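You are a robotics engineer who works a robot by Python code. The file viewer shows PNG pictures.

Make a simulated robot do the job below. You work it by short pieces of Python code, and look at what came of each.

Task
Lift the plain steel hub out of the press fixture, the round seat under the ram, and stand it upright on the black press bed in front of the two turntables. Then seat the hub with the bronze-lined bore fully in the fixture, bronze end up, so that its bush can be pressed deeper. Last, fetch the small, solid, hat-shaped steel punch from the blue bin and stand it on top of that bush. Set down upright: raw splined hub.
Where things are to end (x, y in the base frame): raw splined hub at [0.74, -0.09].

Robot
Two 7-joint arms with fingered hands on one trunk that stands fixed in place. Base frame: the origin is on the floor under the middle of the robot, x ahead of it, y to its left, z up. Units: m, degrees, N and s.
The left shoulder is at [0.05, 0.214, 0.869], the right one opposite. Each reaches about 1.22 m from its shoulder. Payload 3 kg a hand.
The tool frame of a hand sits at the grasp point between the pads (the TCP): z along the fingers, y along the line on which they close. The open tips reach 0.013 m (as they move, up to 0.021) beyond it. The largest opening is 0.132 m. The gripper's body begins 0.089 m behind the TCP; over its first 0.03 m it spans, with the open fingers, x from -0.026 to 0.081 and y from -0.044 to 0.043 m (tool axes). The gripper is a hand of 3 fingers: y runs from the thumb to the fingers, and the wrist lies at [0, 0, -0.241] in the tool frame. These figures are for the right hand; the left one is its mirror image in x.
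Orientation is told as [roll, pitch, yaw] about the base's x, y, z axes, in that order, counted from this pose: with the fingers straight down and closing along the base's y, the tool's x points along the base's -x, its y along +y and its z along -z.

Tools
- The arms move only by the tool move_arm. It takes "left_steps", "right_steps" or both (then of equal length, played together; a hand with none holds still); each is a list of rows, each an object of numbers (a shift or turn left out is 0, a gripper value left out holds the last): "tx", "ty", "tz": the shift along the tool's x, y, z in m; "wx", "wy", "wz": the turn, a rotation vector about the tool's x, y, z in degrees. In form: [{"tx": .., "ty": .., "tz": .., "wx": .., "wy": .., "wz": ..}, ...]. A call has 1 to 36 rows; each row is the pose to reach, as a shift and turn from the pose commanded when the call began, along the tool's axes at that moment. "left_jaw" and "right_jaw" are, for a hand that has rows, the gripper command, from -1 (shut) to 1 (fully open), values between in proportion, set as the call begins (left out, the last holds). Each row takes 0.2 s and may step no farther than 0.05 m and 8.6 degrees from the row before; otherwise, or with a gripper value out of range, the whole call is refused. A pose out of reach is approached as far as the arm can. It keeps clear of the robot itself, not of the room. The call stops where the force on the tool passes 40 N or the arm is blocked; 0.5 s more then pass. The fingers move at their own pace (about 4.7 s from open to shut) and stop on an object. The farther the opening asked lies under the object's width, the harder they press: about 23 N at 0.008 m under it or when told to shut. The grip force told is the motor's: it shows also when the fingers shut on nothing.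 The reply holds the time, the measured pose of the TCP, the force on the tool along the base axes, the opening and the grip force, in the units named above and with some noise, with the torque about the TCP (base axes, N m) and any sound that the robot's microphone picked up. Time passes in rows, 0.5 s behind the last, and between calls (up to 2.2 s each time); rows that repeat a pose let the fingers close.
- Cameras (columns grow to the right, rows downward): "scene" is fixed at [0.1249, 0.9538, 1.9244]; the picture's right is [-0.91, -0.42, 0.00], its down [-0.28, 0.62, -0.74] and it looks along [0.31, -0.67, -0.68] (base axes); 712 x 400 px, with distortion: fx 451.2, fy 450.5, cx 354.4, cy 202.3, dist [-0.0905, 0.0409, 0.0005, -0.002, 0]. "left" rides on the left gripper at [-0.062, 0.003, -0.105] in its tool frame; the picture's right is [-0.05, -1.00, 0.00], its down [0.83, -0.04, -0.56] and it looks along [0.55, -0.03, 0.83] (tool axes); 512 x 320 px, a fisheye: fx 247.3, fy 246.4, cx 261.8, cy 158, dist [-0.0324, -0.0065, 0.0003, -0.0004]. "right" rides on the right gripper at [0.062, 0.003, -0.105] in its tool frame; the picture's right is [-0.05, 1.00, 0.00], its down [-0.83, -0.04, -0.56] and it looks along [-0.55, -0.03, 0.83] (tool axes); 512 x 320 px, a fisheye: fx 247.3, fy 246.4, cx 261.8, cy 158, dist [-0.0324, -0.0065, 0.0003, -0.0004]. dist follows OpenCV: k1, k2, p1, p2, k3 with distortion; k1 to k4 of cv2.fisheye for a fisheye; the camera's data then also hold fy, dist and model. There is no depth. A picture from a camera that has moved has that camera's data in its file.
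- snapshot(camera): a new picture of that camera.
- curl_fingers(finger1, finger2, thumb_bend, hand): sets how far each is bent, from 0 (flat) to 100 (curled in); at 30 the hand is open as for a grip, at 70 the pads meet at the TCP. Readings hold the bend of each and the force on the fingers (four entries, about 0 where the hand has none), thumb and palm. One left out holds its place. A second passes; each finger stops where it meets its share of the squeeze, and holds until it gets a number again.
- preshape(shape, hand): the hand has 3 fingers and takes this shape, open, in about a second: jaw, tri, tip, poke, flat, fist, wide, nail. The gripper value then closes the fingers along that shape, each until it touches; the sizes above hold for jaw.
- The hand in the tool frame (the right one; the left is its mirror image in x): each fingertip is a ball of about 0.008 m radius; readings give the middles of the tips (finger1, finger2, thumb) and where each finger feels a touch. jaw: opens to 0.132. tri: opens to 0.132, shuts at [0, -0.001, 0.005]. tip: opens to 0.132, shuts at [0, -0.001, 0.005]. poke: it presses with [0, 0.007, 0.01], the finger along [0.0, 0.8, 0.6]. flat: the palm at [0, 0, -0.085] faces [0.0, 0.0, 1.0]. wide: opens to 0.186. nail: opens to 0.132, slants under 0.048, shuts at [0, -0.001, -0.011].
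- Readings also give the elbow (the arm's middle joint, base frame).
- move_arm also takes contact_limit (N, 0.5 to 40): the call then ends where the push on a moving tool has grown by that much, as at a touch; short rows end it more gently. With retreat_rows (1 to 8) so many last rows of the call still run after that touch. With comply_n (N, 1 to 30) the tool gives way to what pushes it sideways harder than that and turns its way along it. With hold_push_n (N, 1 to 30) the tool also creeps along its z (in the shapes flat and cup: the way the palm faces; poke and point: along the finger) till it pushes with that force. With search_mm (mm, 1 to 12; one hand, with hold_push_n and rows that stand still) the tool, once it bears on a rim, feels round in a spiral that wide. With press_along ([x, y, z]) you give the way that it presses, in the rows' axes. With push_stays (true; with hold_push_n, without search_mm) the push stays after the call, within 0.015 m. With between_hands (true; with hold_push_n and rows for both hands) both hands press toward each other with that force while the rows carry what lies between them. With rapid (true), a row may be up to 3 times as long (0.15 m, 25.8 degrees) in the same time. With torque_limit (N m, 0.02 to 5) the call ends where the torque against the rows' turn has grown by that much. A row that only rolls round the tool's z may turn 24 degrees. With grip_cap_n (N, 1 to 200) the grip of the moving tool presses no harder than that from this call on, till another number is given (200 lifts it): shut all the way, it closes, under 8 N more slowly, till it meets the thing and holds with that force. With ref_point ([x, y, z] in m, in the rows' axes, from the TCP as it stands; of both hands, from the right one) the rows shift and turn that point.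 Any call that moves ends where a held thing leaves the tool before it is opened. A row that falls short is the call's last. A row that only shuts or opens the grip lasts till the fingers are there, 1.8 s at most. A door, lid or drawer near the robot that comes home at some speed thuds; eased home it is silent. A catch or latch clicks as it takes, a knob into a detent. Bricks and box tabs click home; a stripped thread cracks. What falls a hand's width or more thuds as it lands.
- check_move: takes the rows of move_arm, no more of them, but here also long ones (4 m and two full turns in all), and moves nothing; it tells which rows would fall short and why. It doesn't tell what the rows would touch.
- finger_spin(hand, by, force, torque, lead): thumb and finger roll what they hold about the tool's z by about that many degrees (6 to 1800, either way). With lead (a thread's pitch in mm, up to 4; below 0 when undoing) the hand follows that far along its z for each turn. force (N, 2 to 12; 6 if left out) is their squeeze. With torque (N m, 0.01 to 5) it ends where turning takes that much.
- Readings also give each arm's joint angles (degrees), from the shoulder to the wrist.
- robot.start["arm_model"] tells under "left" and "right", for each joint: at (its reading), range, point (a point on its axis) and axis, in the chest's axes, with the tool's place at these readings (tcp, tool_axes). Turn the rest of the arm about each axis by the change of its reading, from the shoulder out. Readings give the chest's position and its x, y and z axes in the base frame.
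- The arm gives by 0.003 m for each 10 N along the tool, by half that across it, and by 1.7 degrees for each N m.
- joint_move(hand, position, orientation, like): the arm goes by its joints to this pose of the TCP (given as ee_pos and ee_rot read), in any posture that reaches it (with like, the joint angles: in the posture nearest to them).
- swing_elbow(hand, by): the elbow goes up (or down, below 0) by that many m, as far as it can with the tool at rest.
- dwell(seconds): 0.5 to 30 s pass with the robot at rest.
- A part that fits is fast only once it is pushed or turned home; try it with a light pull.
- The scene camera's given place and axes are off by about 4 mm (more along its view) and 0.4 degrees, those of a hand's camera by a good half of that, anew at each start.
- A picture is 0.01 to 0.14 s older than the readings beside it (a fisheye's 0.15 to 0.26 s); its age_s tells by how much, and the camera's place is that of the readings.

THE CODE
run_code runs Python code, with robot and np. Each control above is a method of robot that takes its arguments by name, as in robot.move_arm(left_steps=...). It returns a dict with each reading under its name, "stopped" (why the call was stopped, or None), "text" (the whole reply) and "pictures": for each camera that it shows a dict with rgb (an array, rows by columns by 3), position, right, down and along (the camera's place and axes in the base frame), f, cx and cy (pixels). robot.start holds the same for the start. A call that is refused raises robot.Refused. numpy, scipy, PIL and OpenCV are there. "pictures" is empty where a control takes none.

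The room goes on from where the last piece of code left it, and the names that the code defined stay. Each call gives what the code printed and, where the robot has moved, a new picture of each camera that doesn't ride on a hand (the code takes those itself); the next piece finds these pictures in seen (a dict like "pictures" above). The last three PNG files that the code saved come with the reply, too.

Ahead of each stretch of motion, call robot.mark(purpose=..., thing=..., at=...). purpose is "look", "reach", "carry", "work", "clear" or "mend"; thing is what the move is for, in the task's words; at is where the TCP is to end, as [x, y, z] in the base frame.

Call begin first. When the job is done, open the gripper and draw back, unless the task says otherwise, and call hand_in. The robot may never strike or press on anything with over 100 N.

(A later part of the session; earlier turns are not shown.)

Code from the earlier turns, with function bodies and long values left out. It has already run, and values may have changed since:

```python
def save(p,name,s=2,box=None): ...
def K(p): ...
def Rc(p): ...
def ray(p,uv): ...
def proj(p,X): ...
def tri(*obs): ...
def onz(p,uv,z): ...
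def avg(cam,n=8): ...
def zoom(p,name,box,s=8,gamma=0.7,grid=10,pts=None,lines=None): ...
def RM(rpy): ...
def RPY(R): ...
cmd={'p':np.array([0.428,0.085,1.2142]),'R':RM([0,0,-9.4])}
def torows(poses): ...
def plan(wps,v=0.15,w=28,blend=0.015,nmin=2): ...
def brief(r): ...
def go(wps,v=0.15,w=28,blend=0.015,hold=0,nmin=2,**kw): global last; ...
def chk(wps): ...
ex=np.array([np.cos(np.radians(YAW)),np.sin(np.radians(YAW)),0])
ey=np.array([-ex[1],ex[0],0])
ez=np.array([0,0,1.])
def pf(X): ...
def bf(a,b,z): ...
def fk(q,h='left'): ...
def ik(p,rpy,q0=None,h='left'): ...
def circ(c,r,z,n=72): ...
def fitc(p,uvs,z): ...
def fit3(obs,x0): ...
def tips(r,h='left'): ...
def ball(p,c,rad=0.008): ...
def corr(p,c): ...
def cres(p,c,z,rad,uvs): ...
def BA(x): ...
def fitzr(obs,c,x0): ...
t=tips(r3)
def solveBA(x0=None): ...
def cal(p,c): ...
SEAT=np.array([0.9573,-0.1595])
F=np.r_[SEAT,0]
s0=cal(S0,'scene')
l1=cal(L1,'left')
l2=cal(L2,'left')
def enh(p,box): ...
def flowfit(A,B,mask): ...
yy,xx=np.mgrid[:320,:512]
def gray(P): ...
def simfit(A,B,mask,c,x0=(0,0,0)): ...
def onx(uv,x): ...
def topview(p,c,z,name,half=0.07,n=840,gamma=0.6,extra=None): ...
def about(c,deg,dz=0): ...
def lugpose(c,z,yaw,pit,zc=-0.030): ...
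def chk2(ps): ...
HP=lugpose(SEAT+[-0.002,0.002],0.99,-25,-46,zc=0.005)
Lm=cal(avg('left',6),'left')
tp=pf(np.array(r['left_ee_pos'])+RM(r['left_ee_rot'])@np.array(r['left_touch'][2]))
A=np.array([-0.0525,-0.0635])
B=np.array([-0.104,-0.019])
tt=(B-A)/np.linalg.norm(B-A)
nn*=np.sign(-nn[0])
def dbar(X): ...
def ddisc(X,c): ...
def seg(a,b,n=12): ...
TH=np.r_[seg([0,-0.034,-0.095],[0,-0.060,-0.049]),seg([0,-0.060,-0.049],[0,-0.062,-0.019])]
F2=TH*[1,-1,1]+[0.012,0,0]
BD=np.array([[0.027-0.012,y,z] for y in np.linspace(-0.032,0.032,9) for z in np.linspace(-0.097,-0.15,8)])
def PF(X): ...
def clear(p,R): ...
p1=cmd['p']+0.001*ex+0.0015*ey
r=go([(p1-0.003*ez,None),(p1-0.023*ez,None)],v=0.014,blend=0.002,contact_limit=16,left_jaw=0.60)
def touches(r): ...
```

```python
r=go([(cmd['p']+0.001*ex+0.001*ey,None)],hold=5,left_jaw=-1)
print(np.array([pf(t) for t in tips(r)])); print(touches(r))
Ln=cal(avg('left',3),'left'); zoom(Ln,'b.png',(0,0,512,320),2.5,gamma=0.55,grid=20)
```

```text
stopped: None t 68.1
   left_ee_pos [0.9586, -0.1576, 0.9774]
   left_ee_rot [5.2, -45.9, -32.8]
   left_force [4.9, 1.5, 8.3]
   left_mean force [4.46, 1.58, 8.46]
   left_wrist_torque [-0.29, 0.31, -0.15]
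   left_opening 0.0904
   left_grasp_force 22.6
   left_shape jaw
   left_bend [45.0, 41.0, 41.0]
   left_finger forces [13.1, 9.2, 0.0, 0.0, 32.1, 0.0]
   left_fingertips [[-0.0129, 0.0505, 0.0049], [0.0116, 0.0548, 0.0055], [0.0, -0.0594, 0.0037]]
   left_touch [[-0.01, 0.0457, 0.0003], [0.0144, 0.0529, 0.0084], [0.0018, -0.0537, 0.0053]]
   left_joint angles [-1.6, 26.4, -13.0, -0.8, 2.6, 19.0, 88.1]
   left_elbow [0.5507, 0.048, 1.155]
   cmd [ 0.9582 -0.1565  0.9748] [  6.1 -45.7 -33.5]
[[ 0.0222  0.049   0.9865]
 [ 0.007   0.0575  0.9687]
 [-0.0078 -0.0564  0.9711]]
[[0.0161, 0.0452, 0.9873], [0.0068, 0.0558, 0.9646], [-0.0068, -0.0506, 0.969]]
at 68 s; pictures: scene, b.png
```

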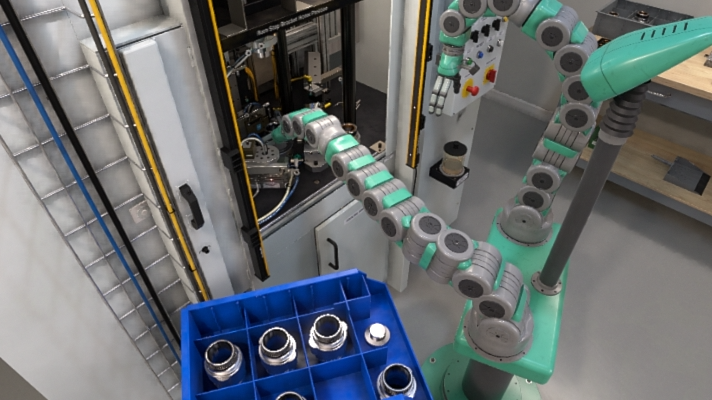

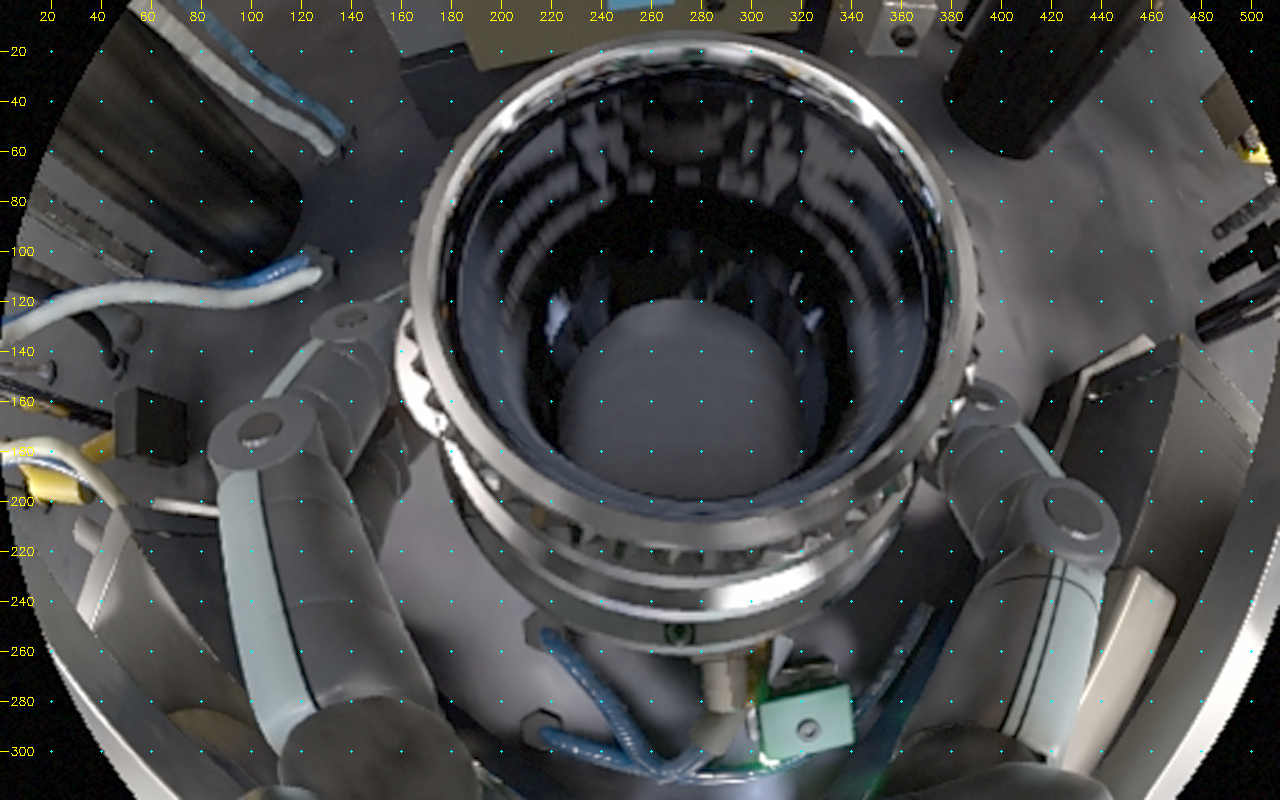

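```python
G4=cmd['p'].copy()
r=go([(G4+0.011*ez+0.001*ex,None)],v=0.01,hold=3)
print(np.array([pf(t) for t in tips(r)])); print(touches(r))
Lo=cal(avg('left',3),'left'); zoom(Lo,'b.png',(0,0,512,320),2.5,gamma=0.55,grid=20)
print(Ln['position'],Lo['position'])
```

```text
stopped: None t 70.4
   left_ee_pos [0.9595, -0.1588, 0.98]
   left_ee_rot [5.8, -45.9, -33.3]
   left_force [1.7, 0.4, -13.7]
   left_mean force [1.58, 0.68, -13.91]
   left_wrist_torque [-0.04, 0.12, -0.06]
   left_opening 0.0893
   left_grasp_force 23.1
   left_shape jaw
   left_bend [45.0, 42.0, 42.0]
   left_finger forces [13.5, 8.9, 0.1, 0.1, 21.7, 0.0]
   left_fingertips [[-0.0119, 0.049, 0.0049], [0.0124, 0.054, 0.0058], [0.0005, -0.0582, 0.004]]
   left_touch [[-0.0097, 0.0464, -0.0008], [0.0115, 0.0477, 0.0064], [0.0011, -0.0527, 0.0024]]
   left_joint angles [-2.8, 26.7, -12.4, -1.4, 1.6, 19.5, 88.0]
   left_elbow [0.5533, 0.043, 1.1524]
   cmd [ 0.9592 -0.1569  0.9858] [  6.1 -45.7 -33.5]
[[ 0.0226  0.0468  0.9886]
 [ 0.0078  0.056   0.9709]
 [-0.0065 -0.0559  0.9728]]
[[0.0165, 0.0451, 0.9908], [0.0077, 0.0496, 0.9707], [-0.007, -0.0503, 0.9738]]
[ 0.93129322 -0.14367     1.09748863] [ 0.93298271 -0.1466881   1.10281422]
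at 70 s; pictures: scene, b.png
```

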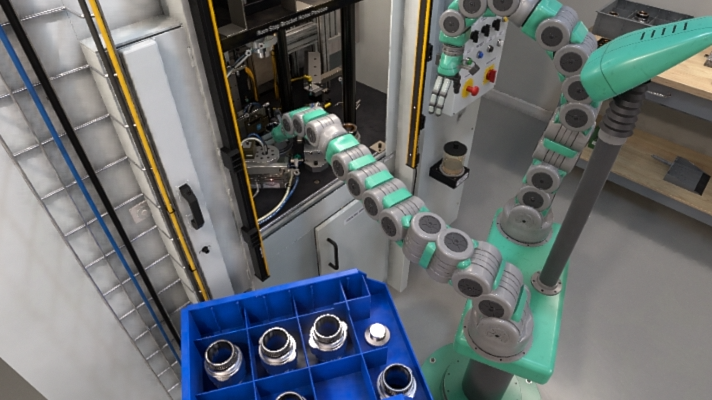

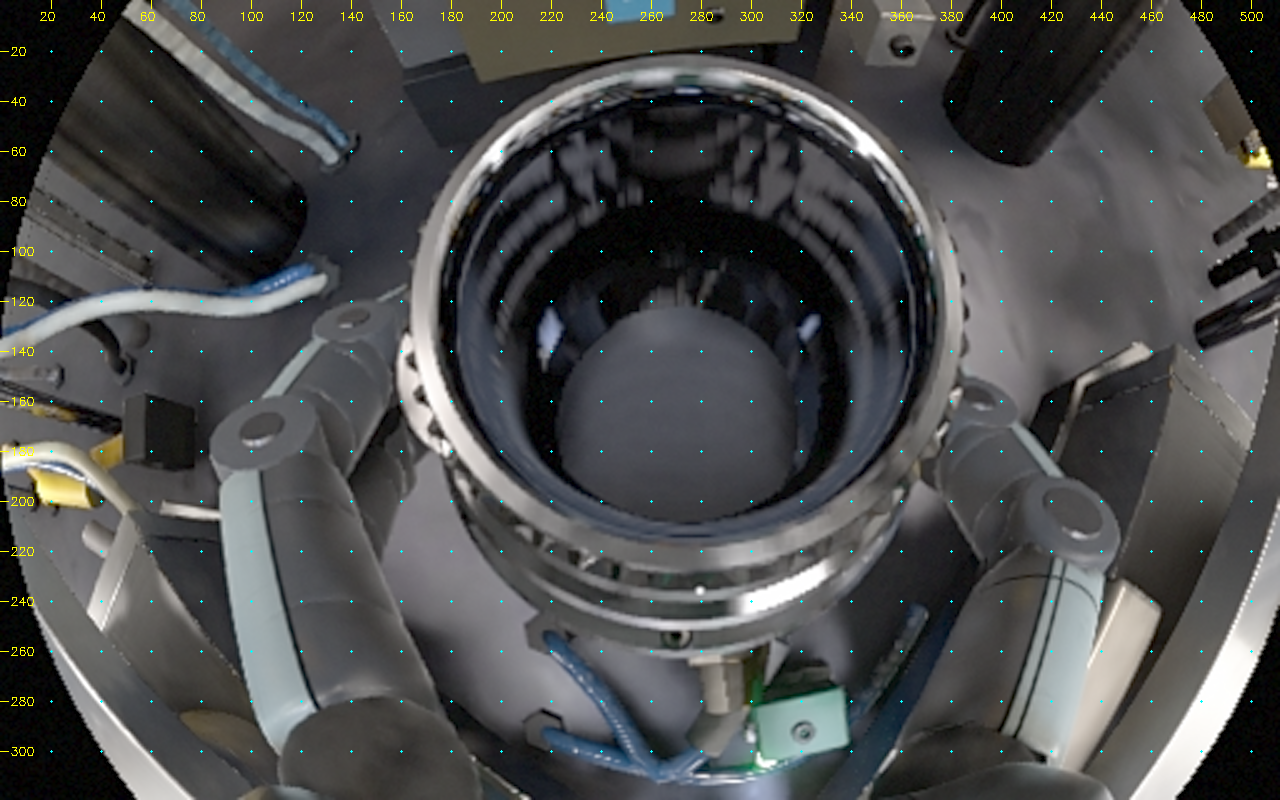

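```python
r=robot.move_arm(left_steps=[{'tz':0.0}]*4,left_jaw=-1,grip_cap_n=45); brief(r)
print(touches(r))
```

```text
stopped: None t 71.3
   left_ee_pos [0.9597, -0.159, 0.9804]
   left_ee_rot [5.9, -45.9, -33.2]
   left_force [3.0, 0.4, -13.4]
   left_mean force [2.81, 0.21, -13.18]
   left_wrist_torque [-0.09, 0.12, -0.08]
   left_opening 0.0889
   left_grasp_force 23.0
   left_shape jaw
   left_bend [45.0, 42.0, 42.0]
   left_finger forces [13.6, 9.0, 0.1, 0.0, 21.5, 0.0]
   left_fingertips [[-0.0119, 0.049, 0.0049], [0.0124, 0.054, 0.0058], [0.0005, -0.0582, 0.004]]
   left_touch [[-0.0094, 0.0468, -0.0017], [0.0122, 0.0474, 0.0049], [0.001, -0.0514, 0.0024]]
   left_joint angles [-2.8, 26.7, -12.4, -1.4, 1.6, 19.5, 88.0]
   left_elbow [0.555, 0.0429, 1.1519]
[[0.0159, 0.0456, 0.9917], [0.0062, 0.0495, 0.9716], [-0.0063, -0.0492, 0.9743]]
at 71 s; pictures: scene
```

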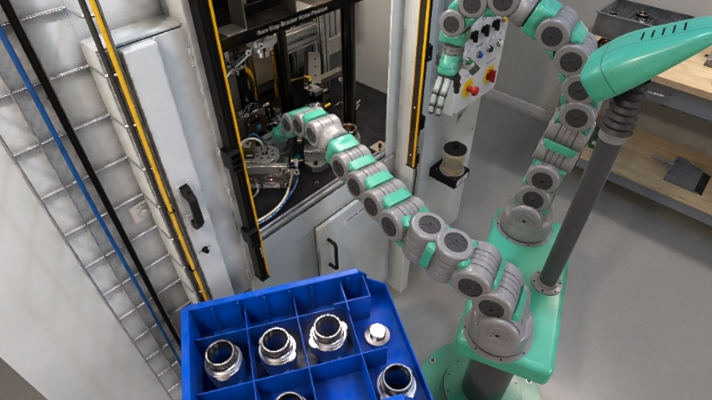

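```python
r=go([(cmd['p']+0.004*ez+0.001*ex,None)],v=0.008,hold=3,grip_cap_n=200)
print(np.array([pf(t) for t in tips(r)])); print(touches(r))
Lp=cal(avg('left',3),'left'); zoom(Lp,'b.png',(0,0,512,320),2.5,gamma=0.55,grid=20)
rr4=np.hypot(xx-274,(yy-124)*1.07); M4=(rr4>97)&(rr4<113)
print(simfit(Lo,Lp,M4,(274,124)),Lo['position'],Lp['position'])
```

```text
stopped: None t 73.0
   left_ee_pos [0.9616, -0.1576, 0.9836]
   left_ee_rot [6.0, -45.8, -33.3]
   left_force [1.5, -2.0, -13.5]
   left_mean force [2.49, -0.73, -13.57]
   left_wrist_torque [-0.02, 0.09, -0.09]
   left_opening 0.0883
   left_grasp_force 23.2
   left_shape jaw
   left_bend [46.0, 42.0, 42.0]
   left_finger forces [13.0, 9.0, 0.0, 0.1, 21.9, 0.1]
   left_fingertips [[-0.0122, 0.0468, 0.0051], [0.0124, 0.054, 0.0058], [-0.0006, -0.057, 0.0042]]
   left_touch [[-0.0096, 0.0468, -0.0038], [0.011, 0.0481, 0.0049], [0.0, -0.0517, -0.0001]]
   left_joint angles [-3.9, 27.1, -11.7, -2.1, 1.1, 20.2, 87.6]
   left_elbow [0.5539, 0.0435, 1.1511]
   cmd [ 0.9601 -0.1572  0.9898] [  6.1 -45.7 -33.5]
[[ 0.024   0.0464  0.9922]
 [ 0.0093  0.0578  0.9746]
 [-0.0036 -0.0532  0.977 ]]
[[0.0159, 0.0476, 0.9965], [0.0085, 0.0519, 0.9758], [-0.0062, -0.0475, 0.9799]]
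(np.float64(0.967), array([-1.26,  9.68]), np.float64(0.861)) [ 0.93298271 -0.1466881   1.10281422] [ 0.93417333 -0.14818671  1.10502804]
at 73 s; pictures: scene, b.png
```

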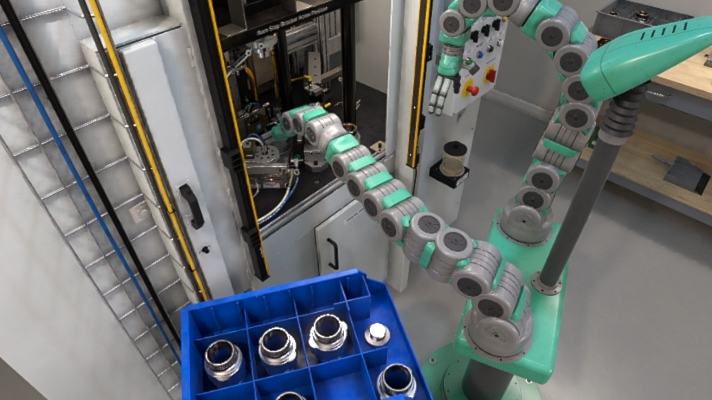

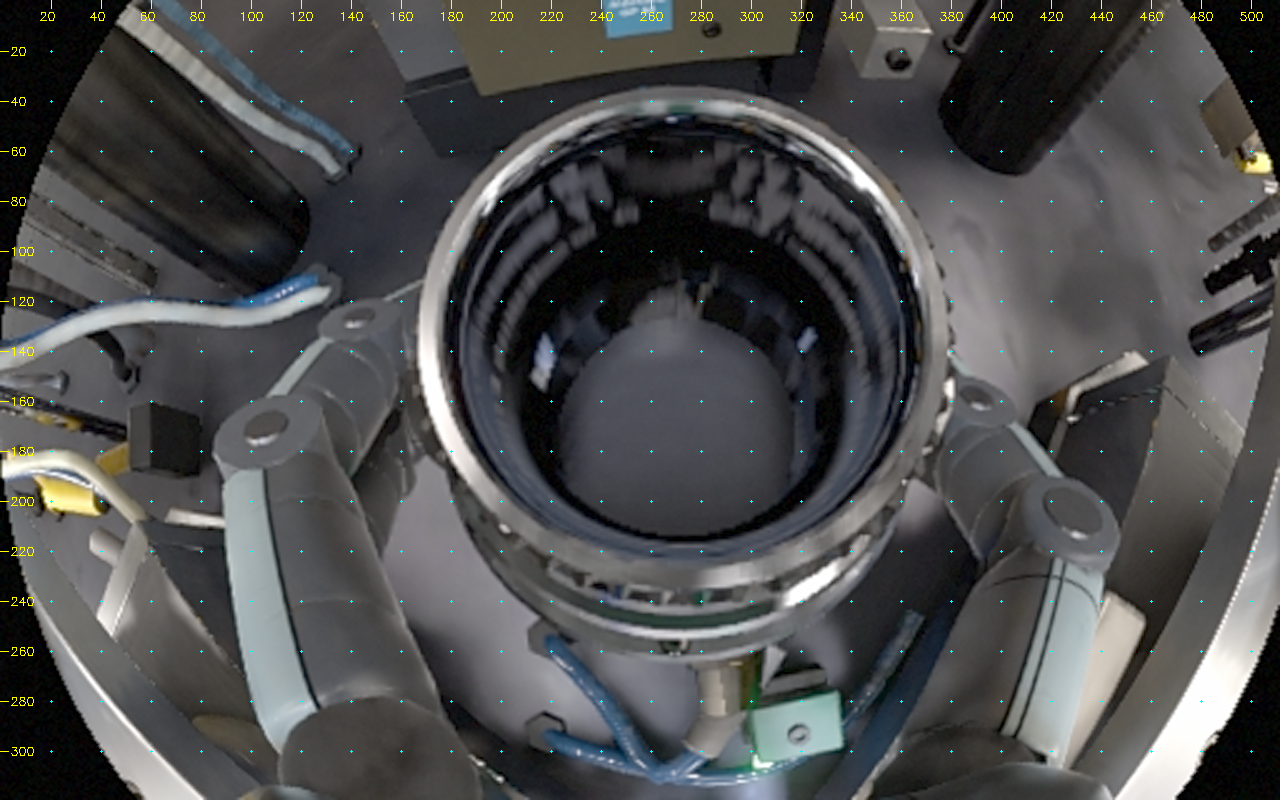

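```python
u=np.array([np.sin(np.radians(25)),np.cos(np.radians(25)),0])
G5=cmd['p']-0.006*ez+0.001*ex
r=go([(G5,None),(G5+0.011*u,None)],v=0.015,blend=0.002,hold=3,contact_limit=30)
print(np.array([pf(t) for t in tips(r)])); print(touches(r))
```

```text
stopped: None t 75.6
   left_ee_pos [0.9645, -0.1568, 0.984]
   left_ee_rot [5.7, -46.1, -33.2]
   left_force [2.1, -15.4, -5.1]
   left_mean force [0.01, -13.99, -5.06]
   left_wrist_torque [-0.08, 0.11, 0.08]
   left_opening 0.0852
   left_grasp_force 23.0
   left_shape jaw
   left_bend [48.0, 44.0, 42.0]
   left_finger forces [11.5, 6.9, 0.0, 0.0, 29.3, 0.0]
   left_fingertips [[-0.0122, 0.0451, 0.0049], [0.0119, 0.0513, 0.0058], [0.0, -0.0602, 0.004]]
   left_touch [[-0.0103, 0.0444, -0.0037], [0.0112, 0.0464, 0.0061], [0.001, -0.0544, -0.0021]]
   left_joint angles [-3.5, 27.1, -11.7, -2.0, 1.6, 19.9, 87.3]
   left_elbow [0.5573, 0.0465, 1.1461]
   cmd [ 0.9657 -0.1475  0.9838] [  6.1 -45.7 -33.5]
[[ 0.0261  0.0464  0.9925]
 [ 0.0118  0.0567  0.975 ]
 [-0.0024 -0.0545  0.9771]]
[[0.0185, 0.0468, 0.997], [0.0115, 0.0518, 0.9749], [-0.0063, -0.0481, 0.981]]
at 76 s; pictures: scene
```

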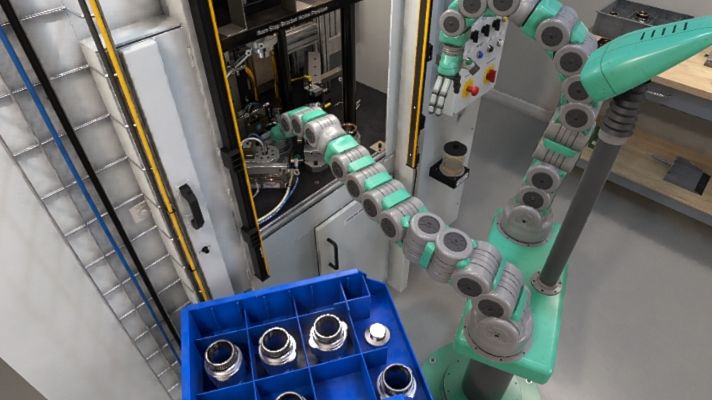

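```python
r=robot.curl_fingers(finger1=70,finger2=70,hand='left'); print(r['left_finger forces'],r['left_bend'],r['left_grasp_force'],r['left_force'])
r=robot.dwell(seconds=1.5); brief(r)
print(np.array([pf(t) for t in tips(r)])); print(touches(r))
```

```text
[8.7, 8.4, 0.1, 0.0, 29.3, 0.0] [48.0, 44.0, 42.0] 22.8 [-2.2, -13.1, -3.9]
stopped: None t 78.0
   left_ee_pos [0.9647, -0.1566, 0.9841]
   left_ee_rot [6.0, -45.9, -33.2]
   left_force [-1.6, -14.1, -2.8]
   left_mean force [-1.69, -13.69, -3.04]
   left_wrist_torque [-0.05, 0.04, 0.17]
   left_opening 0.0903
   left_grasp_force 23.0
   left_shape fingers
   left_bend [48.0, 44.0, 42.0]
   left_finger forces [8.6, 8.3, 0.0, 0.0, 29.4, 0.1]
   left_fingertips [[-0.0116, 0.044, 0.0062], [0.0119, 0.0513, 0.0058], [0.0, -0.0602, 0.004]]
   left_touch [[-0.0103, 0.0438, -0.0032], [0.0117, 0.0462, 0.006], [0.0008, -0.0537, -0.0024]]
   left_joint angles [-4.1, 27.2, -11.4, -2.3, 1.3, 20.2, 87.1]
   left_elbow [0.5595, 0.0446, 1.145]
[[ 0.0264  0.0456  0.9913]
 [ 0.0117  0.057   0.9753]
 [-0.002  -0.0543  0.977 ]]
[[0.0188, 0.0464, 0.9969], [0.011, 0.052, 0.9749], [-0.006, -0.0472, 0.9813]]
at 78 s; pictures: scene
```

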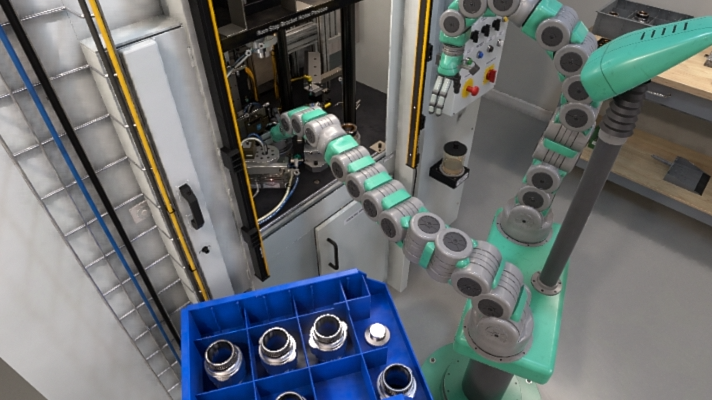

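```python
BN=[20,30,39,52,70]
TIP=np.array([(0.085,-0.0008),(0.074,0.0047),(0.0596,0.0058),(0.0376,0.005),(0.008,0.004)])
DIP=np.array([(0.075,-0.025),(0.069,-0.021),(0.062,-0.019),(0.049,-0.018),(0.027,-0.014)])
PIP=np.array([(0.061,-0.052),(0.059,-0.049),(0.061,-0.050),(0.056,-0.047),(0.041,-0.042)])
def chain(b,x,sg):
    pts=[np.array([x,sg*0.034,-0.097])]+[np.array([x,sg*np.interp(b,BN,Q[:,0]),np.interp(b,BN,Q[:,1])]) for Q in (PIP,DIP,TIP)]
    rad=[0.012,0.0135,0.0105,0.0084]
    return np.vstack([seg(pts[i],pts[i+1]) for i in range(3)]),np.concatenate([np.linspace(rad[i],rad[i+1],12) for i in range(3)])
A=np.array([-0.052,-0.062])
def hookpose(cen,az,gam,c,rad,z,yt=0.053):
    h=np.array([np.cos(np.radians(az)),np.sin(np.radians(az)),0]); t=np.cross(h,ez); g=np.radians(gam); s_=np.sqrt(1-c*c)
    y=h*np.cos(g)+ez*np.sin(g); zt=h*s_*np.sin(g)+c*t-ez*s_*np.cos(g); R=np.c_[np.cross(y,zt),y,zt]
    return (np.r_[cen[:2],z]-rad*h-R@np.array([0,-yt,0.004]),R)
BD=np.array([[x,y,z] for x in (-0.015,0.015) for y in np.linspace(-0.033,0.033,7) for z in np.linspace(-0.097,-0.15,6)])
WR=np.array([[0,0,z] for z in np.linspace(-0.14,-0.25,8)]); CM=np.array([[-0.062,0.003,-0.105]])
def dblock(X):
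    d2=np.c_[np.maximum(-((X[:,0]+0.116)*-0.707+(X[:,1]-0.039)*0.707),0),np.maximum(X[:,2]-0.997,0)]; return np.linalg.norm(d2,axis=1)
def dhose(X,c): return np.linalg.norm(np.c_[X[:,:2]-c,np.maximum(X[:,2]-1.075,0)],axis=1)-0.012
def clear(p,R,bt=43):
    out=[]
    for S_,rad in [chain(bt,0,-1),(BD,0.013),(WR,np.linspace(0.04,0.055,8)),(CM,0.025)]:
        X=PF(p+S_@R.T); out.append([int(1000*(f-rad).min()) for f in (dbar(X),ddisc(X,[-0.116,-0.088]),ddisc(X,[-0.102,0.113]),dblock(X),dhose(X,[-0.102,0.113]))])
    return out
for az in (10,16,22):
  for c in (0.64,0.70):
    ps=[hookpose(SEAT,az,34,c,0.060,0.973),hookpose(SEAT,az,34,c,0.040,0.972),hookpose(SEAT,az,38,c,0.049,0.972),hookpose(SEAT,az,29,c,0.045,0.972),hookpose(SEAT,az,35.5,c,0.049,1.015)]
    zt=ps[0][1][:,2]; print('az',az,'c',c,'heading',np.degrees(np.arctan2(zt[1],zt[0])).round(),'beta',np.degrees(np.arcsin(-zt[2])).round())
    print(clear(*ps[0]));print(clear(*ps[2])); chk2(ps)
Lq=cal(avg('left',4),'left'); topview(Lq,SEAT,1.0407,'b.png',extra=[0.0314],half=0.06)
```

```text
az 10 c 0.64 heading -46.0 beta 40.0
[[-2, 19, 40, 33, 73], [25, 35, 20, 32, 28], [54, 62, 20, 57, 18], [58, 48, 85, 102, 100]]
[[5, 26, 37, 34, 70], [24, 37, 17, 30, 26], [53, 62, 17, 54, 16], [56, 46, 83, 100, 99]]
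every row is in reach
az 10 c 0.7 heading -50.0 beta 36.0
[[0, 22, 33, 28, 67], [27, 41, 11, 26, 15], [56, 67, 10, 50, 6], [57, 50, 77, 96, 90]]
[[8, 29, 29, 29, 63], [27, 43, 7, 24, 14], [55, 68, 8, 48, 3], [55, 48, 75, 94, 89]]
every row is in reach
az 16 c 0.64 heading -40.0 beta 40.0
[[-9, 11, 51, 40, 85], [21, 25, 28, 34, 36], [47, 52, 26, 57, 31], [58, 46, 93, 106, 109]]
[[0, 18, 48, 39, 81], [19, 27, 25, 32, 35], [46, 52, 22, 54, 29], [55, 44, 90, 104, 108]]
every row is in reach
az 16 c 0.7 heading -44.0 beta 36.0
[[-6, 14, 44, 34, 78], [20, 30, 19, 28, 24], [48, 57, 15, 50, 20], [57, 47, 84, 99, 99]]
[[2, 21, 40, 34, 74], [19, 33, 16, 26, 23], [47, 57, 12, 48, 17], [54, 45, 82, 97, 98]]
every row is in reach
az 22 c 0.64 heading -34.0 beta 40.0
[[-14, 3, 63, 47, 96], [16, 16, 34, 38, 44], [41, 43, 33, 58, 44], [58, 45, 100, 111, 117]]
[[-5, 11, 58, 46, 92], [16, 18, 33, 36, 43], [39, 42, 30, 55, 42], [55, 42, 98, 108, 116]]
every row is in reach
az 22 c 0.7 heading -38.0 beta 36.0
[[-12, 6, 56, 41, 90], [16, 20, 26, 31, 33], [41, 46, 23, 50, 33], [56, 44, 91, 104, 108]]
[[-3, 14, 51, 40, 85], [14, 22, 24, 29, 32], [40, 46, 19, 48, 31], [53, 42, 89, 101, 107]]
every row is in reach
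at 78 s; pictures: scene, b.png
```

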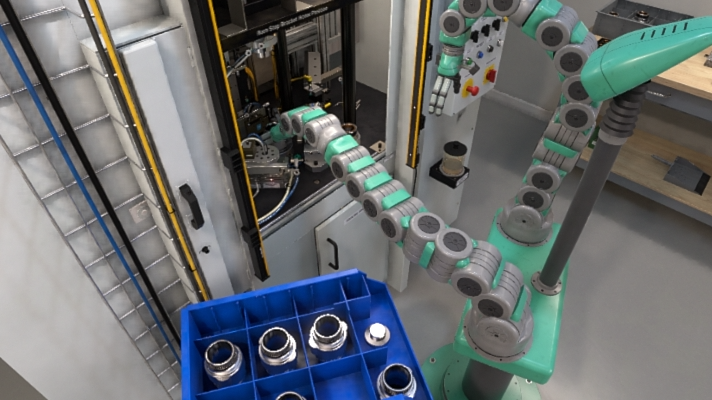

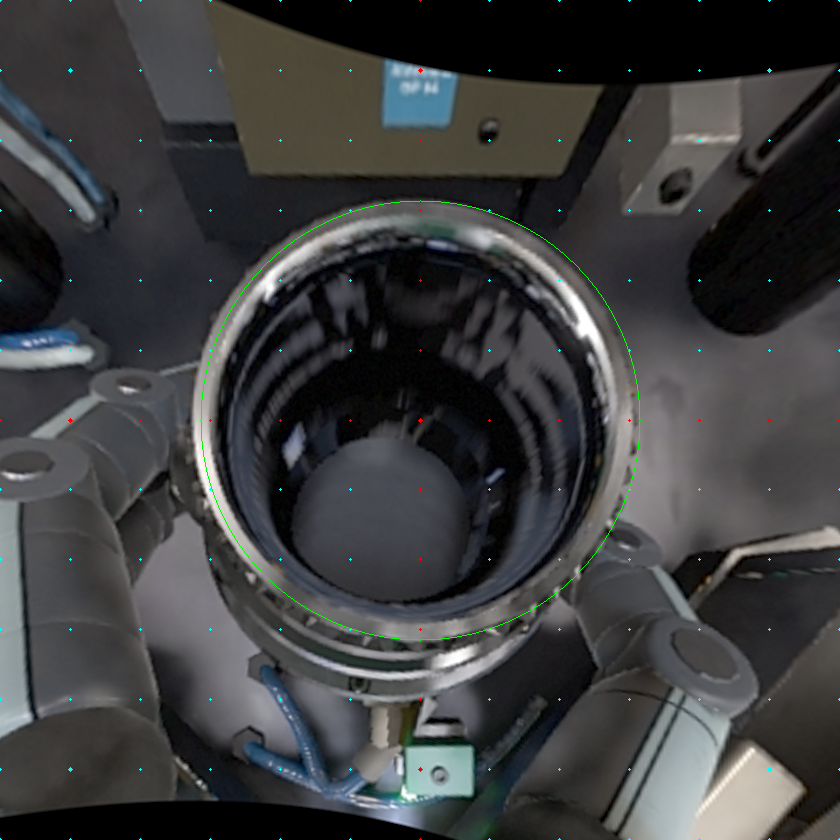

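```python
for az,c in [(8,0.64),(5,0.6),(5,0.55),(0,0.55),(0,0.48),(-8,0.4)]:
    ps=[hookpose(SEAT,az,34,c,0.060,0.99),hookpose(SEAT,az,34,c,0.060,0.973),hookpose(SEAT,az,34,c,0.038,0.972),hookpose(SEAT,az,38,c,0.049,0.972),hookpose(SEAT,az,29,c,0.045,0.972),hookpose(SEAT,az,35.5,c,0.049,1.02)]
    zt=ps[0][1][:,2]; print('az',az,'c',c,'heading',np.degrees(np.arctan2(zt[1],zt[0])).round(),'beta',np.degrees(np.arcsin(-zt[2])).round())
    print(clear(*ps[1]));print(clear(*ps[3])); chk2(ps)
def neckpose(c,yaw,pit,z=1.0265):
    R=RM([0,pit,yaw]); return (np.r_[c[:2],z]-R@[0,0,0.005],R)
for yaw in (8,0,-50,-58):
    print(yaw,clear(*neckpose(SEAT,yaw,-52),bt=50)); chk2([neckpose(SEAT,yaw,-52)])
X=tri((l1,(107,86)),(l2,(0,147)));print(X,pf(X[0]))
for u in [(264,150),(263,143),(259,139),(252,137.5),(244,140)]:
    o,d=ray(s0,u); o=PF(o[None])[0]; d=np.array([d@ex,d@ey,d[2]]); n_=np.array([0.707,-0.707,0]); k=((np.array([-0.102,0.113,0])-o)@n_)/(d@n_); print((o+k*d).round(3))
```

```text
az 8 c 0.64 heading -48.0 beta 40.0
[[0, 22, 36, 31, 70], [28, 39, 17, 32, 25], [56, 65, 18, 57, 14], [59, 49, 83, 101, 97]]
[[7, 29, 33, 32, 67], [26, 41, 14, 30, 23], [55, 65, 15, 54, 11], [56, 47, 81, 98, 96]]
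left hand would fall short: row 5, 6 (row 5: the arm can't take that pose from this posture; short by 0.004 m and 2.0 degrees; another posture of the arm reaches the last pose)
az 5 c 0.6 heading -48.0 beta 42.0
[[1, 24, 36, 31, 68], [30, 40, 18, 35, 28], [59, 67, 22, 61, 16], [59, 50, 85, 102, 99]]
[[9, 31, 33, 32, 66], [28, 42, 15, 32, 26], [57, 66, 19, 58, 13], [57, 48, 83, 100, 98]]
left hand would fall short: row 3, 5, 6 (row 3: the arm can't take that pose from this posture; short by 0.007 m and 0.0 degrees; no clear posture reaches the last pose from here; it does with the tool turned by [6.0, -8.0, 11.0] degrees about the base axes)
az 5 c 0.55 heading -45.0 beta 44.0
[[0, 22, 42, 34, 74], [29, 36, 24, 39, 37], [57, 63, 29, 65, 25], [60, 48, 91, 106, 107]]
[[6, 28, 39, 35, 71], [27, 37, 22, 37, 35], [55, 62, 25, 62, 23], [57, 46, 89, 104, 106]]
left hand would fall short: row 3, 5, 6 (row 3: the arm can't take that pose from this posture; short by 0.01 m and 0.0 degrees; no clear posture reaches the last pose from here; it does with the tool turned by [6.0, -8.0, 11.0] degrees about the base axes)
az 0 c 0.55 heading -50.0 beta 44.0
[[5, 29, 33, 29, 64], [34, 45, 17, 38, 29], [63, 71, 25, 65, 16], [60, 50, 86, 103, 100]]
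[[12, 35, 30, 31, 63], [32, 45, 13, 35, 27], [61, 70, 22, 62, 13], [57, 48, 84, 101, 99]]
left hand would fall short: row 3, 5, 6 (row 3: the arm can't take that pose from this posture; short by 0.019 m and 0.0 degrees; no clear posture reaches the last pose from here; it does with the tool turned by [5.0, -9.0, 11.0] degrees about the base axes)
az 0 c 0.48 heading -44.0 beta 47.0
[[2, 26, 41, 33, 72], [32, 39, 25, 43, 41], [60, 65, 34, 70, 29], [60, 48, 94, 108, 109]]
[[9, 31, 38, 35, 70], [29, 39, 22, 41, 39], [58, 64, 30, 67, 26], [57, 46, 92, 106, 109]]
left hand would fall short: row 1, 3, 5, 6 (row 1: the arm can't take that pose from this posture; short by 0.003 m and 3.0 degrees; no clear posture reaches the last pose from here; it does with the tool turned by [6.0, -9.0, 10.0] degrees about the base axes)
az -8 c 0.4 heading -46.0 beta 49.0
[[10, 34, 36, 27, 66], [36, 45, 21, 47, 40], [66, 71, 37, 75, 29], [59, 47, 93, 107, 109]]
[[15, 38, 35, 31, 65], [34, 44, 19, 44, 38], [63, 69, 34, 72, 27], [56, 45, 91, 105, 108]]
left hand would fall short: row 1, 2, 3, 4, 5, 6 (row 1: the arm can't take that pose from this posture; short by 0.013 m and 20.0 degrees; no clear posture reaches the last pose from here; it does with the tool turned by [5.0, -10.0, 10.0] degrees about the base axes)
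8 [[39, 38, 135, 136, 161], [40, 26, 73, 81, 95], [53, 36, 100, 99, 116], [100, 91, 117, 147, 121]]
left hand would fall short: row 1 (row 1: the arm can't take that pose from this posture; short by 0.004 m and 3.0 degrees; no clear posture reaches the last pose from here; it does with the tool turned by [-9.0, -1.0, -12.0] degrees about the base axes)
0 [[33, 33, 125, 126, 150], [40, 25, 61, 76, 84], [52, 37, 88, 92, 102], [101, 93, 113, 144, 115]]
every row is in reach
-50 [[22, 25, 62, 85, 77], [52, 61, 27, 68, 12], [80, 88, 37, 78, 14], [116, 114, 94, 133, 88]]
every row is in reach
-58 [[23, 30, 54, 80, 66], [61, 72, 28, 69, 14], [90, 100, 36, 78, 5], [120, 119, 94, 133, 87]]
left hand would fall short: row 1 (row 1: the arm can't take that pose from this posture; short by 0.016 m and 10.0 degrees; no clear posture reaches the last pose from here; it does with the tool turned by [5.0, -8.0, 12.0] degrees about the base axes)
(array([0.9367, 0.0013, 1.1116]), [0.0012, 0.0012]) [-0.07    0.1462  1.1116]
[-0.098  0.117  1.049]
[-0.098  0.117  1.077]
[-0.091  0.124  1.093]
[-0.075  0.14   1.1  ]
[-0.056  0.159  1.091]
at 78 s; pictures: scene
```

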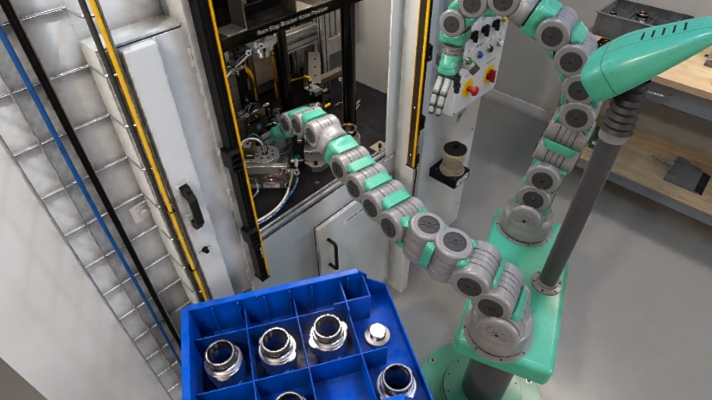

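```python
SC=bf(-0.0005,-0.001,0)[:2]
chk2([neckpose(SC,y,-55) for y in (2,-15,-35,-51)])
robot.mark(purpose='mend',thing='plain steel hub: turn a lug to the front',at=[0.954,-0.157,1.03])
r=go([(G5+0.004*u+0.002*ex+0.002*ez,None)],v=0.02,left_jaw=0.62)
N1=neckpose(SC,2,-55,1.0285)
r=go([(cmd['p']+0.028*ez,None),N1],v=0.03,w=14,blend=0.006,contact_limit=12)
Lr=cal(avg('left',4),'left'); topview(Lr,SEAT,1.005,'a.png',extra=[0.05],half=0.06); topview(Lr,SEAT,1.0407,'b.png',extra=[0.0314],half=0.06)
t=tips(r); print('grip centre',pf((t[0]+t[1])/4+t[2]/2))
```

```text
every row is in reach
Traceback (most recent call last):
  File "code53", line 5, in <module>
    r=go([(G5+0.004*u+0.002*ex+0.002*ez,None)],v=0.02,left_jaw=0.62)
              ~~~~~^~
TypeError: can't multiply sequence by non-int of type 'float'
at 78 s; pictures: scene
```

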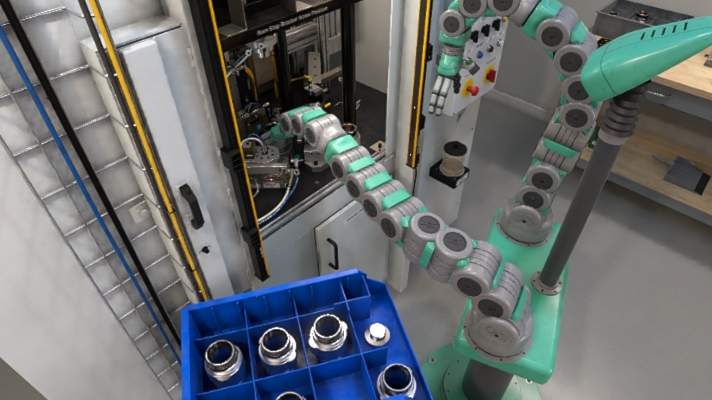

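```python
UL=np.array([np.sin(np.radians(25)),np.cos(np.radians(25)),0])
r=go([(G5+0.004*UL+0.002*ex+0.002*ez,None)],v=0.02,left_jaw=0.62)
N1=neckpose(SC,2,-55,1.0285)
r=go([(cmd['p']+0.028*ez,None),N1],v=0.03,w=14,blend=0.006,contact_limit=12)
Lr=cal(avg('left',4),'left'); topview(Lr,SEAT,1.005,'a.png',extra=[0.05],half=0.06); topview(Lr,SEAT,1.0407,'b.png',extra=[0.0314],half=0.06)
t=tips(r); print('grip centre',pf((t[0]+t[1])/4+t[2]/2))
```

```text
stopped: None t 79.3
   left_ee_pos [0.9656, -0.1556, 0.986]
   left_ee_rot [6.2, -45.8, -33.5]
   left_force [-0.3, 0.0, 0.6]
   left_wrist_torque [0.0, -0.04, 0.0]
   left_opening 0.1071
   left_grasp_force 0.0
   left_shape jaw
   left_bend [38.0, 38.0, 37.0]
   left_finger forces [0.1, 0.1, 0.0, 0.0, 0.1, 0.0]
   left_fingertips [[-0.0123, 0.0613, 0.0055], [0.0123, 0.0612, 0.0062], [-0.0004, -0.0652, 0.004]]
   left_joint angles [-4.6, 27.4, -11.1, -2.6, 1.0, 20.5, 86.8]
   left_elbow [0.5556, 0.0409, 1.1442]
   cmd [ 0.9647 -0.1545  0.9858] [  6.1 -45.7 -33.5]
stopped: None t 83.5
   left_ee_pos [0.9514, -0.1613, 1.0302]
   left_ee_rot [-0.3, -54.9, 2.2]
   left_force [0.5, 0.5, -0.6]
   left_wrist_torque [0.01, 0.01, -0.03]
   left_opening 0.1073
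   left_grasp_force 0.1
   left_shape jaw
   left_bend [38.0, 38.0, 38.0]
   left_finger forces [0.0, 0.1, 0.1, 0.1, 0.0, 0.1]
   left_fingertips [[-0.0124, 0.061, 0.0048], [0.0123, 0.0612, 0.0062], [-0.0002, -0.0623, 0.004]]
   left_joint angles [-11.6, 25.2, -13.0, 0.4, -31.0, 20.1, 136.9]
   left_elbow [0.5082, -0.034, 1.1743]
   cmd [ 0.9524 -0.1604  1.0314] [  0. -55.   2.]
grip centre [-0.0011 -0.0028  1.0276]
at 83 s; pictures: scene, a.png, b.png
```

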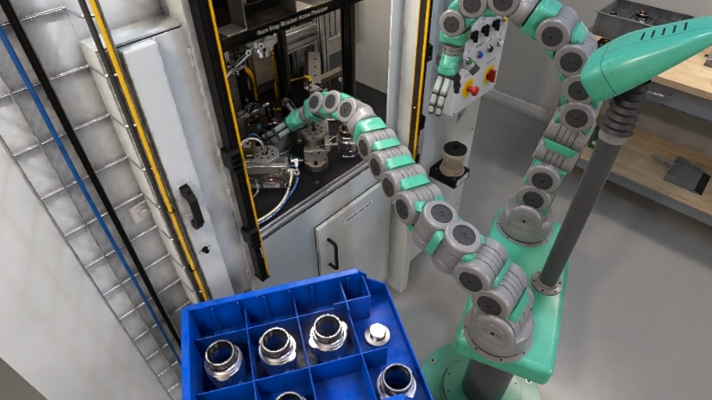

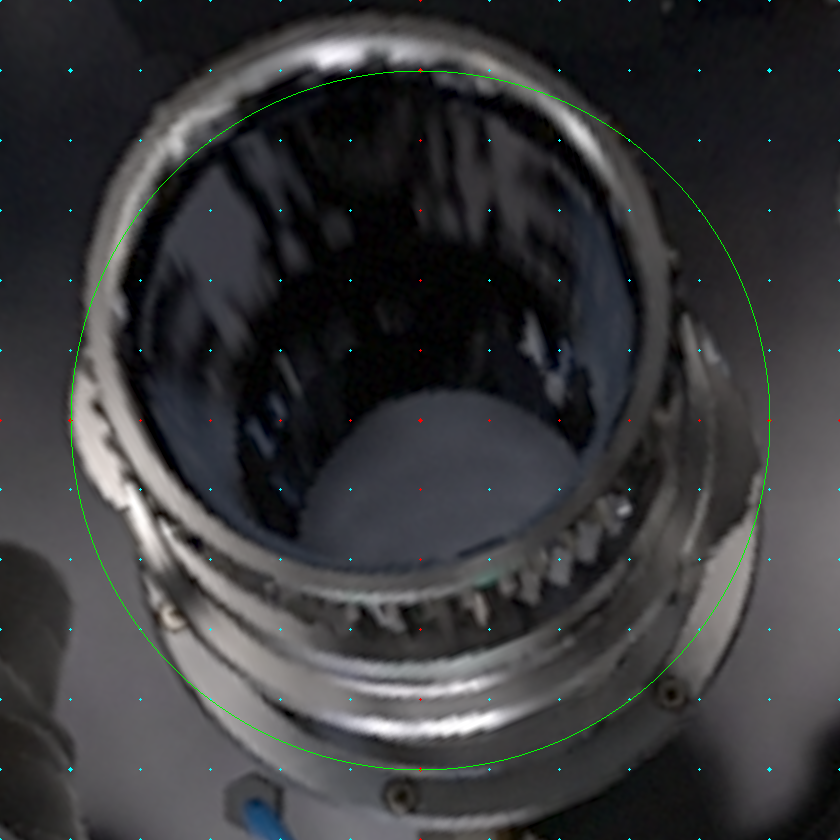

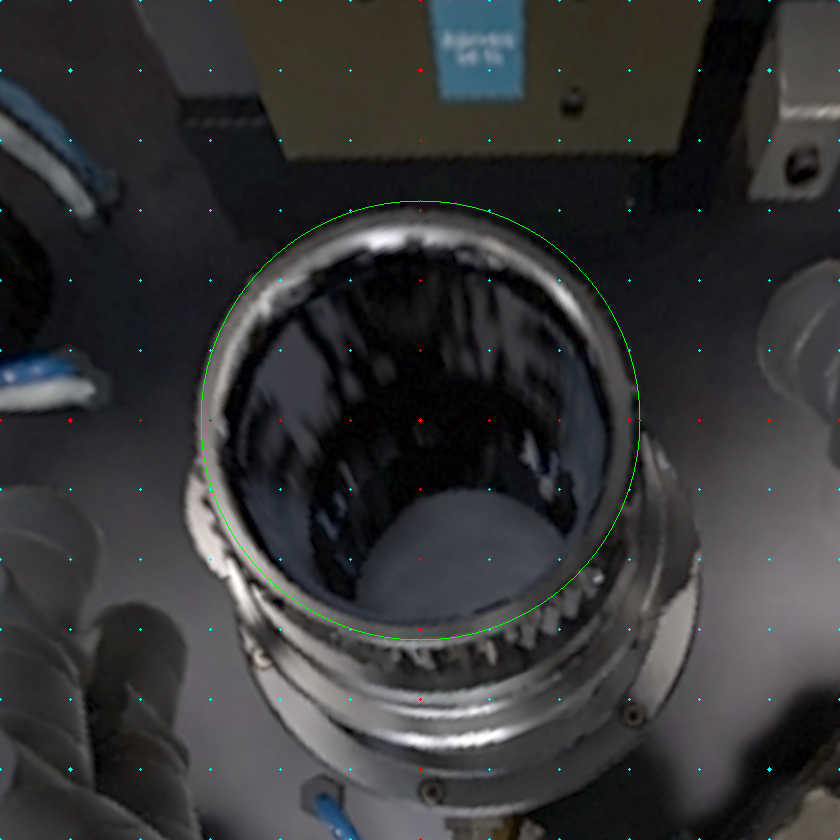

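```python
SC=bf(-0.0008,0.0008,0)[:2]
r=go([neckpose(SC,2,-55,1.0295)],hold=6,left_jaw=-1)
r=go([neckpose(SC,y,-55,1.031) for y in (-8,-22,-37,-52.5)],w=16,blend=0.002,contact_limit=25)
```

```text
stopped: None t 87.8
   left_ee_pos [0.953, -0.1603, 1.0319]
   left_ee_rot [0.0, -54.8, 2.1]
   left_force [0.0, -3.2, -0.3]
   left_mean force [-0.76, -2.94, 0.01]
   left_wrist_torque [-0.01, 0.03, 0.07]
   left_opening 0.0616
   left_grasp_force 22.9
   left_shape jaw
   left_bend [50.0, 48.0, 53.0]
   left_finger forces [10.6, 10.2, 0.1, 0.0, 24.4, 0.0]
   left_fingertips [[-0.0124, 0.0407, 0.0052], [0.0122, 0.0439, 0.0054], [-0.0001, -0.0363, 0.0037]]
   left_touch [[-0.012, 0.0361, 0.005], [0.0104, 0.0386, 0.0065], [0.0007, -0.0294, 0.0041]]
   left_joint angles [-11.6, 25.2, -13.0, 0.3, -31.0, 20.1, 136.7]
   left_elbow [0.5107, -0.0333, 1.1709]
   cmd [ 0.9527 -0.1586  1.0324] [  0. -55.   2.]
stopped: None t 92.2
   left_ee_pos [0.9535, -0.1551, 1.0303]
   left_ee_rot [0.0, -55.0, -52.0]
   left_force [-5.0, 2.0, -1.4]
   left_wrist_torque [0.03, -0.01, 0.16]
   left_opening 0.0614
   left_grasp_force 22.7
   left_shape jaw
   left_bend [50.0, 48.0, 53.0]
   left_finger forces [10.9, 11.0, 0.0, 0.0, 24.8, 0.0]
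   left_fingertips [[-0.0124, 0.0407, 0.0052], [0.0122, 0.0439, 0.0054], [-0.0001, -0.0363, 0.0037]]
   left_touch [[-0.0108, 0.0364, 0.0053], [0.0107, 0.039, 0.006], [-0.0003, -0.03, 0.0042]]
   left_joint angles [-1.1, 29.4, -7.4, -6.0, 31.3, 23.2, 55.9]
   left_elbow [0.5872, 0.1186, 1.1212]
   cmd [ 0.9543 -0.1552  1.0339] [ -0.  -55.  -52.5]
at 92 s; pictures: scene
```

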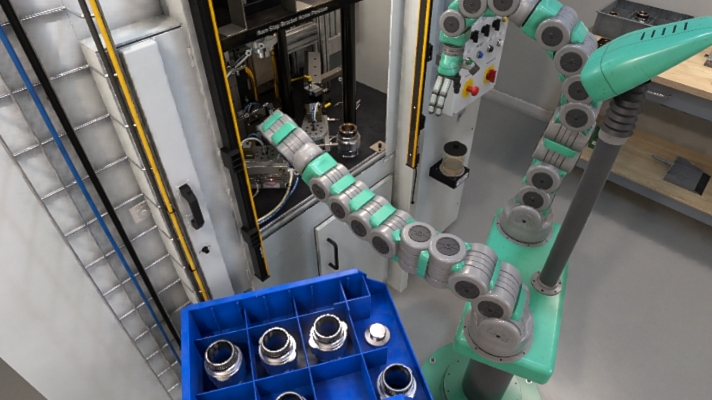

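```python
def dhub(X,cen,az):
    q=X[:,:2]-cen; rad=np.hypot(*q.T); z=X[:,2]; out=[]
    def box(d): return np.linalg.norm(np.maximum(d,0),axis=1)+np.minimum(d.max(1),0)
    for ro,z0,z1 in [(0.0325,1.02,1.0415),(0.0357,1.0,1.021),(0.0425,0.965,1.006),(0.0585,0.92,0.9645)]:
        out.append(box(np.c_[np.maximum(rad-ro,0.0274-rad),np.maximum(z-z1,z0-z)]))
    for sg in (1,-1):
        c_=sg*0.033*np.array([np.cos(np.radians(az)),np.sin(np.radians(az))]); out.append(box(np.c_[np.linalg.norm(q-c_,axis=1)-0.017,np.maximum(z-1.006,0.969-z)]))
    return np.min(out,0)
def hclear(p,R,b,cen,az): return [round(1000*(dhub(p+S_@R.T,cen,az)-rad).min(),1) for S_,rad in (chain(b[0],-0.012,1),chain(b[1],0.012,1),chain(b[2],0,-1))]
AZ,CC,YT=10,0.66,0.057
for z in (1.005,0.99,0.974):
    P_=hookpose(SC,AZ,34,CC,0.0605,z,YT); print(clear(*P_,bt=41),hclear(*P_,(55,30,41),SC,13))
chk2([hookpose(SC,AZ,34,CC,0.0605,1.005,YT),hookpose(SC,AZ,34,CC,0.0605,0.972,YT),hookpose(SC,AZ,34,CC,0.038,0.972,YT),hookpose(SC,AZ,38,CC,0.045,0.972,YT),hookpose(SC,AZ,29,CC,0.045,0.972,YT),hookpose(SC,AZ,35,CC,0.049,1.015,YT)])
robot.mark(purpose='mend',thing='plain steel hub: tip it and hook the thumb under a lug',at=[0.952,-0.158,1.005])
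r=go([(cmd['p'],None)],hold=1,left_jaw=0.47)
H0=hookpose(SC,AZ,34,CC,0.0605,1.005,YT)
ps=plan([(cmd['p']+0.018*ez,None),H0],v=0.04,w=16,blend=0.005); print([hclear(*p_,(41,41,41),SC,13) for p_ in ps[::2]])
r=go([(cmd['p']+0.018*ez,None),H0],v=0.04,w=16,blend=0.005,contact_limit=8)
r=robot.curl_fingers(finger1=55,finger2=30,hand='left'); brief(r)
Ls=cal(avg('left',4),'left'); topview(Ls,SEAT,1.005,'a.png',extra=[0.05],half=0.07); topview(Ls,SEAT,1.0407,'b.png',extra=[0.0314],half=0.06)
zoom(Ls,'c.png',(0,0,512,320),3,gamma=0.55,grid=20)
print(np.array([pf(t) for t in tips(r)]))
```

```text
[[4, 22, 50, 50, 69], [57, 58, 35, 63, 41], [83, 86, 49, 89, 30], [92, 82, 105, 130, 107]] [np.float64(15.6), np.float64(28.0), np.float64(0.8)]
[[0, 22, 42, 41, 69], [43, 48, 26, 49, 32], [70, 76, 34, 74, 21], [78, 68, 94, 117, 101]] [np.float64(6.1), np.float64(16.7), np.float64(0.8)]
[[0, 22, 36, 33, 69], [30, 40, 17, 33, 24], [58, 67, 19, 58, 13], [62, 53, 83, 103, 96]] [np.float64(5.3), np.float64(6.7), np.float64(0.5)]
every row is in reach
stopped: None t 95.2
   left_ee_pos [0.9534, -0.155, 1.0301]
   left_ee_rot [-0.1, -55.0, -51.7]
   left_force [0.0, -0.2, 0.1]
   left_mean force [-0.55, -0.03, -0.34]
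   left_wrist_torque [0.01, -0.02, 0.03]
   left_opening 0.0983
   left_grasp_force 0.1
   left_shape jaw
   left_bend [41.0, 40.0, 40.0]
   left_finger forces [0.1, 0.0, 0.0, 0.1, 0.0, 0.1]
   left_fingertips [[-0.0118, 0.0577, 0.0059], [0.0123, 0.0574, 0.0045], [0.0004, -0.0568, 0.0039]]
   left_joint angles [-0.8, 29.4, -7.7, -6.1, 30.9, 23.2, 56.2]
   left_elbow [0.5862, 0.1154, 1.1185]
   cmd [ 0.9543 -0.1552  1.0339] [ -0.  -55.  -52.5]
[[np.float64(15.9), np.float64(12.6), np.float64(15.3)], [np.float64(19.3), np.float64(15.6), np.float64(15.7)], [np.float64(20.9), np.float64(14.9), np.float64(16.6)], [np.float64(20.8), np.float64(13.7), np.float64(17.8)], [np.float64(20.9), np.float64(12.6), np.float64(16.6)], [np.float64(21.3), np.float64(11.7), np.float64(11.2)], [np.float64(22.0), np.float64(11.2), np.float64(5.9)], [np.float64(22.9), np.float64(11.3), np.float64(2.1)], [np.float64(23.8), np.float64(11.8), np.float64(0.9)]]
stopped: None t 99.4
   left_ee_pos [0.9418, -0.1593, 1.0383]
   left_ee_rot [42.0, -33.1, -105.9]
   left_force [-0.6, -0.3, 0.3]
   left_wrist_torque [0.0, -0.03, -0.02]
   left_opening 0.0983
   left_grasp_force 0.2
   left_shape jaw
   left_bend [41.0, 41.0, 40.0]
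   left_finger forces [0.0, 0.1, 0.0, 0.1, 0.0, 0.1]
   left_fingertips [[-0.0118, 0.0577, 0.0059], [0.0123, 0.0574, 0.0045], [0.0004, -0.0568, 0.0039]]
   left_joint angles [-7.4, 31.4, -4.9, -10.6, 22.9, 27.3, 20.5]
   left_elbow [0.5794, 0.0908, 1.1009]
   cmd [ 0.9416 -0.1585  1.0394] [  41.9  -33.2 -106.2]
stopped: None t 100.6
   left_ee_pos [0.9419, -0.1594, 1.0382]
   left_ee_rot [42.0, -33.2, -106.0]
   left_force [-0.7, -0.4, 0.1]
   left_mean force [0.07, 0.11, -0.19]
   left_wrist_torque [0.0, 0.0, 0.01]
   left_opening 0.0762
   left_grasp_force 0.1
   left_shape fingers
   left_bend [55.0, 30.0, 42.0]
   left_finger forces [0.0, 0.0, 0.0, 0.0, 0.1, 0.0]
   left_fingertips [[-0.012, 0.0327, 0.0064], [0.012, 0.0728, 0.0059], [0.0004, -0.0568, 0.0039]]
   left_joint angles [-7.4, 31.4, -4.9, -10.6, 22.9, 27.2, 20.5]
   left_elbow [0.5794, 0.0908, 1.1009]
[[ 0.0139 -0.0043  1.0591]
 [ 0.042   0.0319  1.0687]
 [-0.0533 -0.0284  1.0038]]
at 101 s; pictures: scene, a.png, b.png, c.png
```

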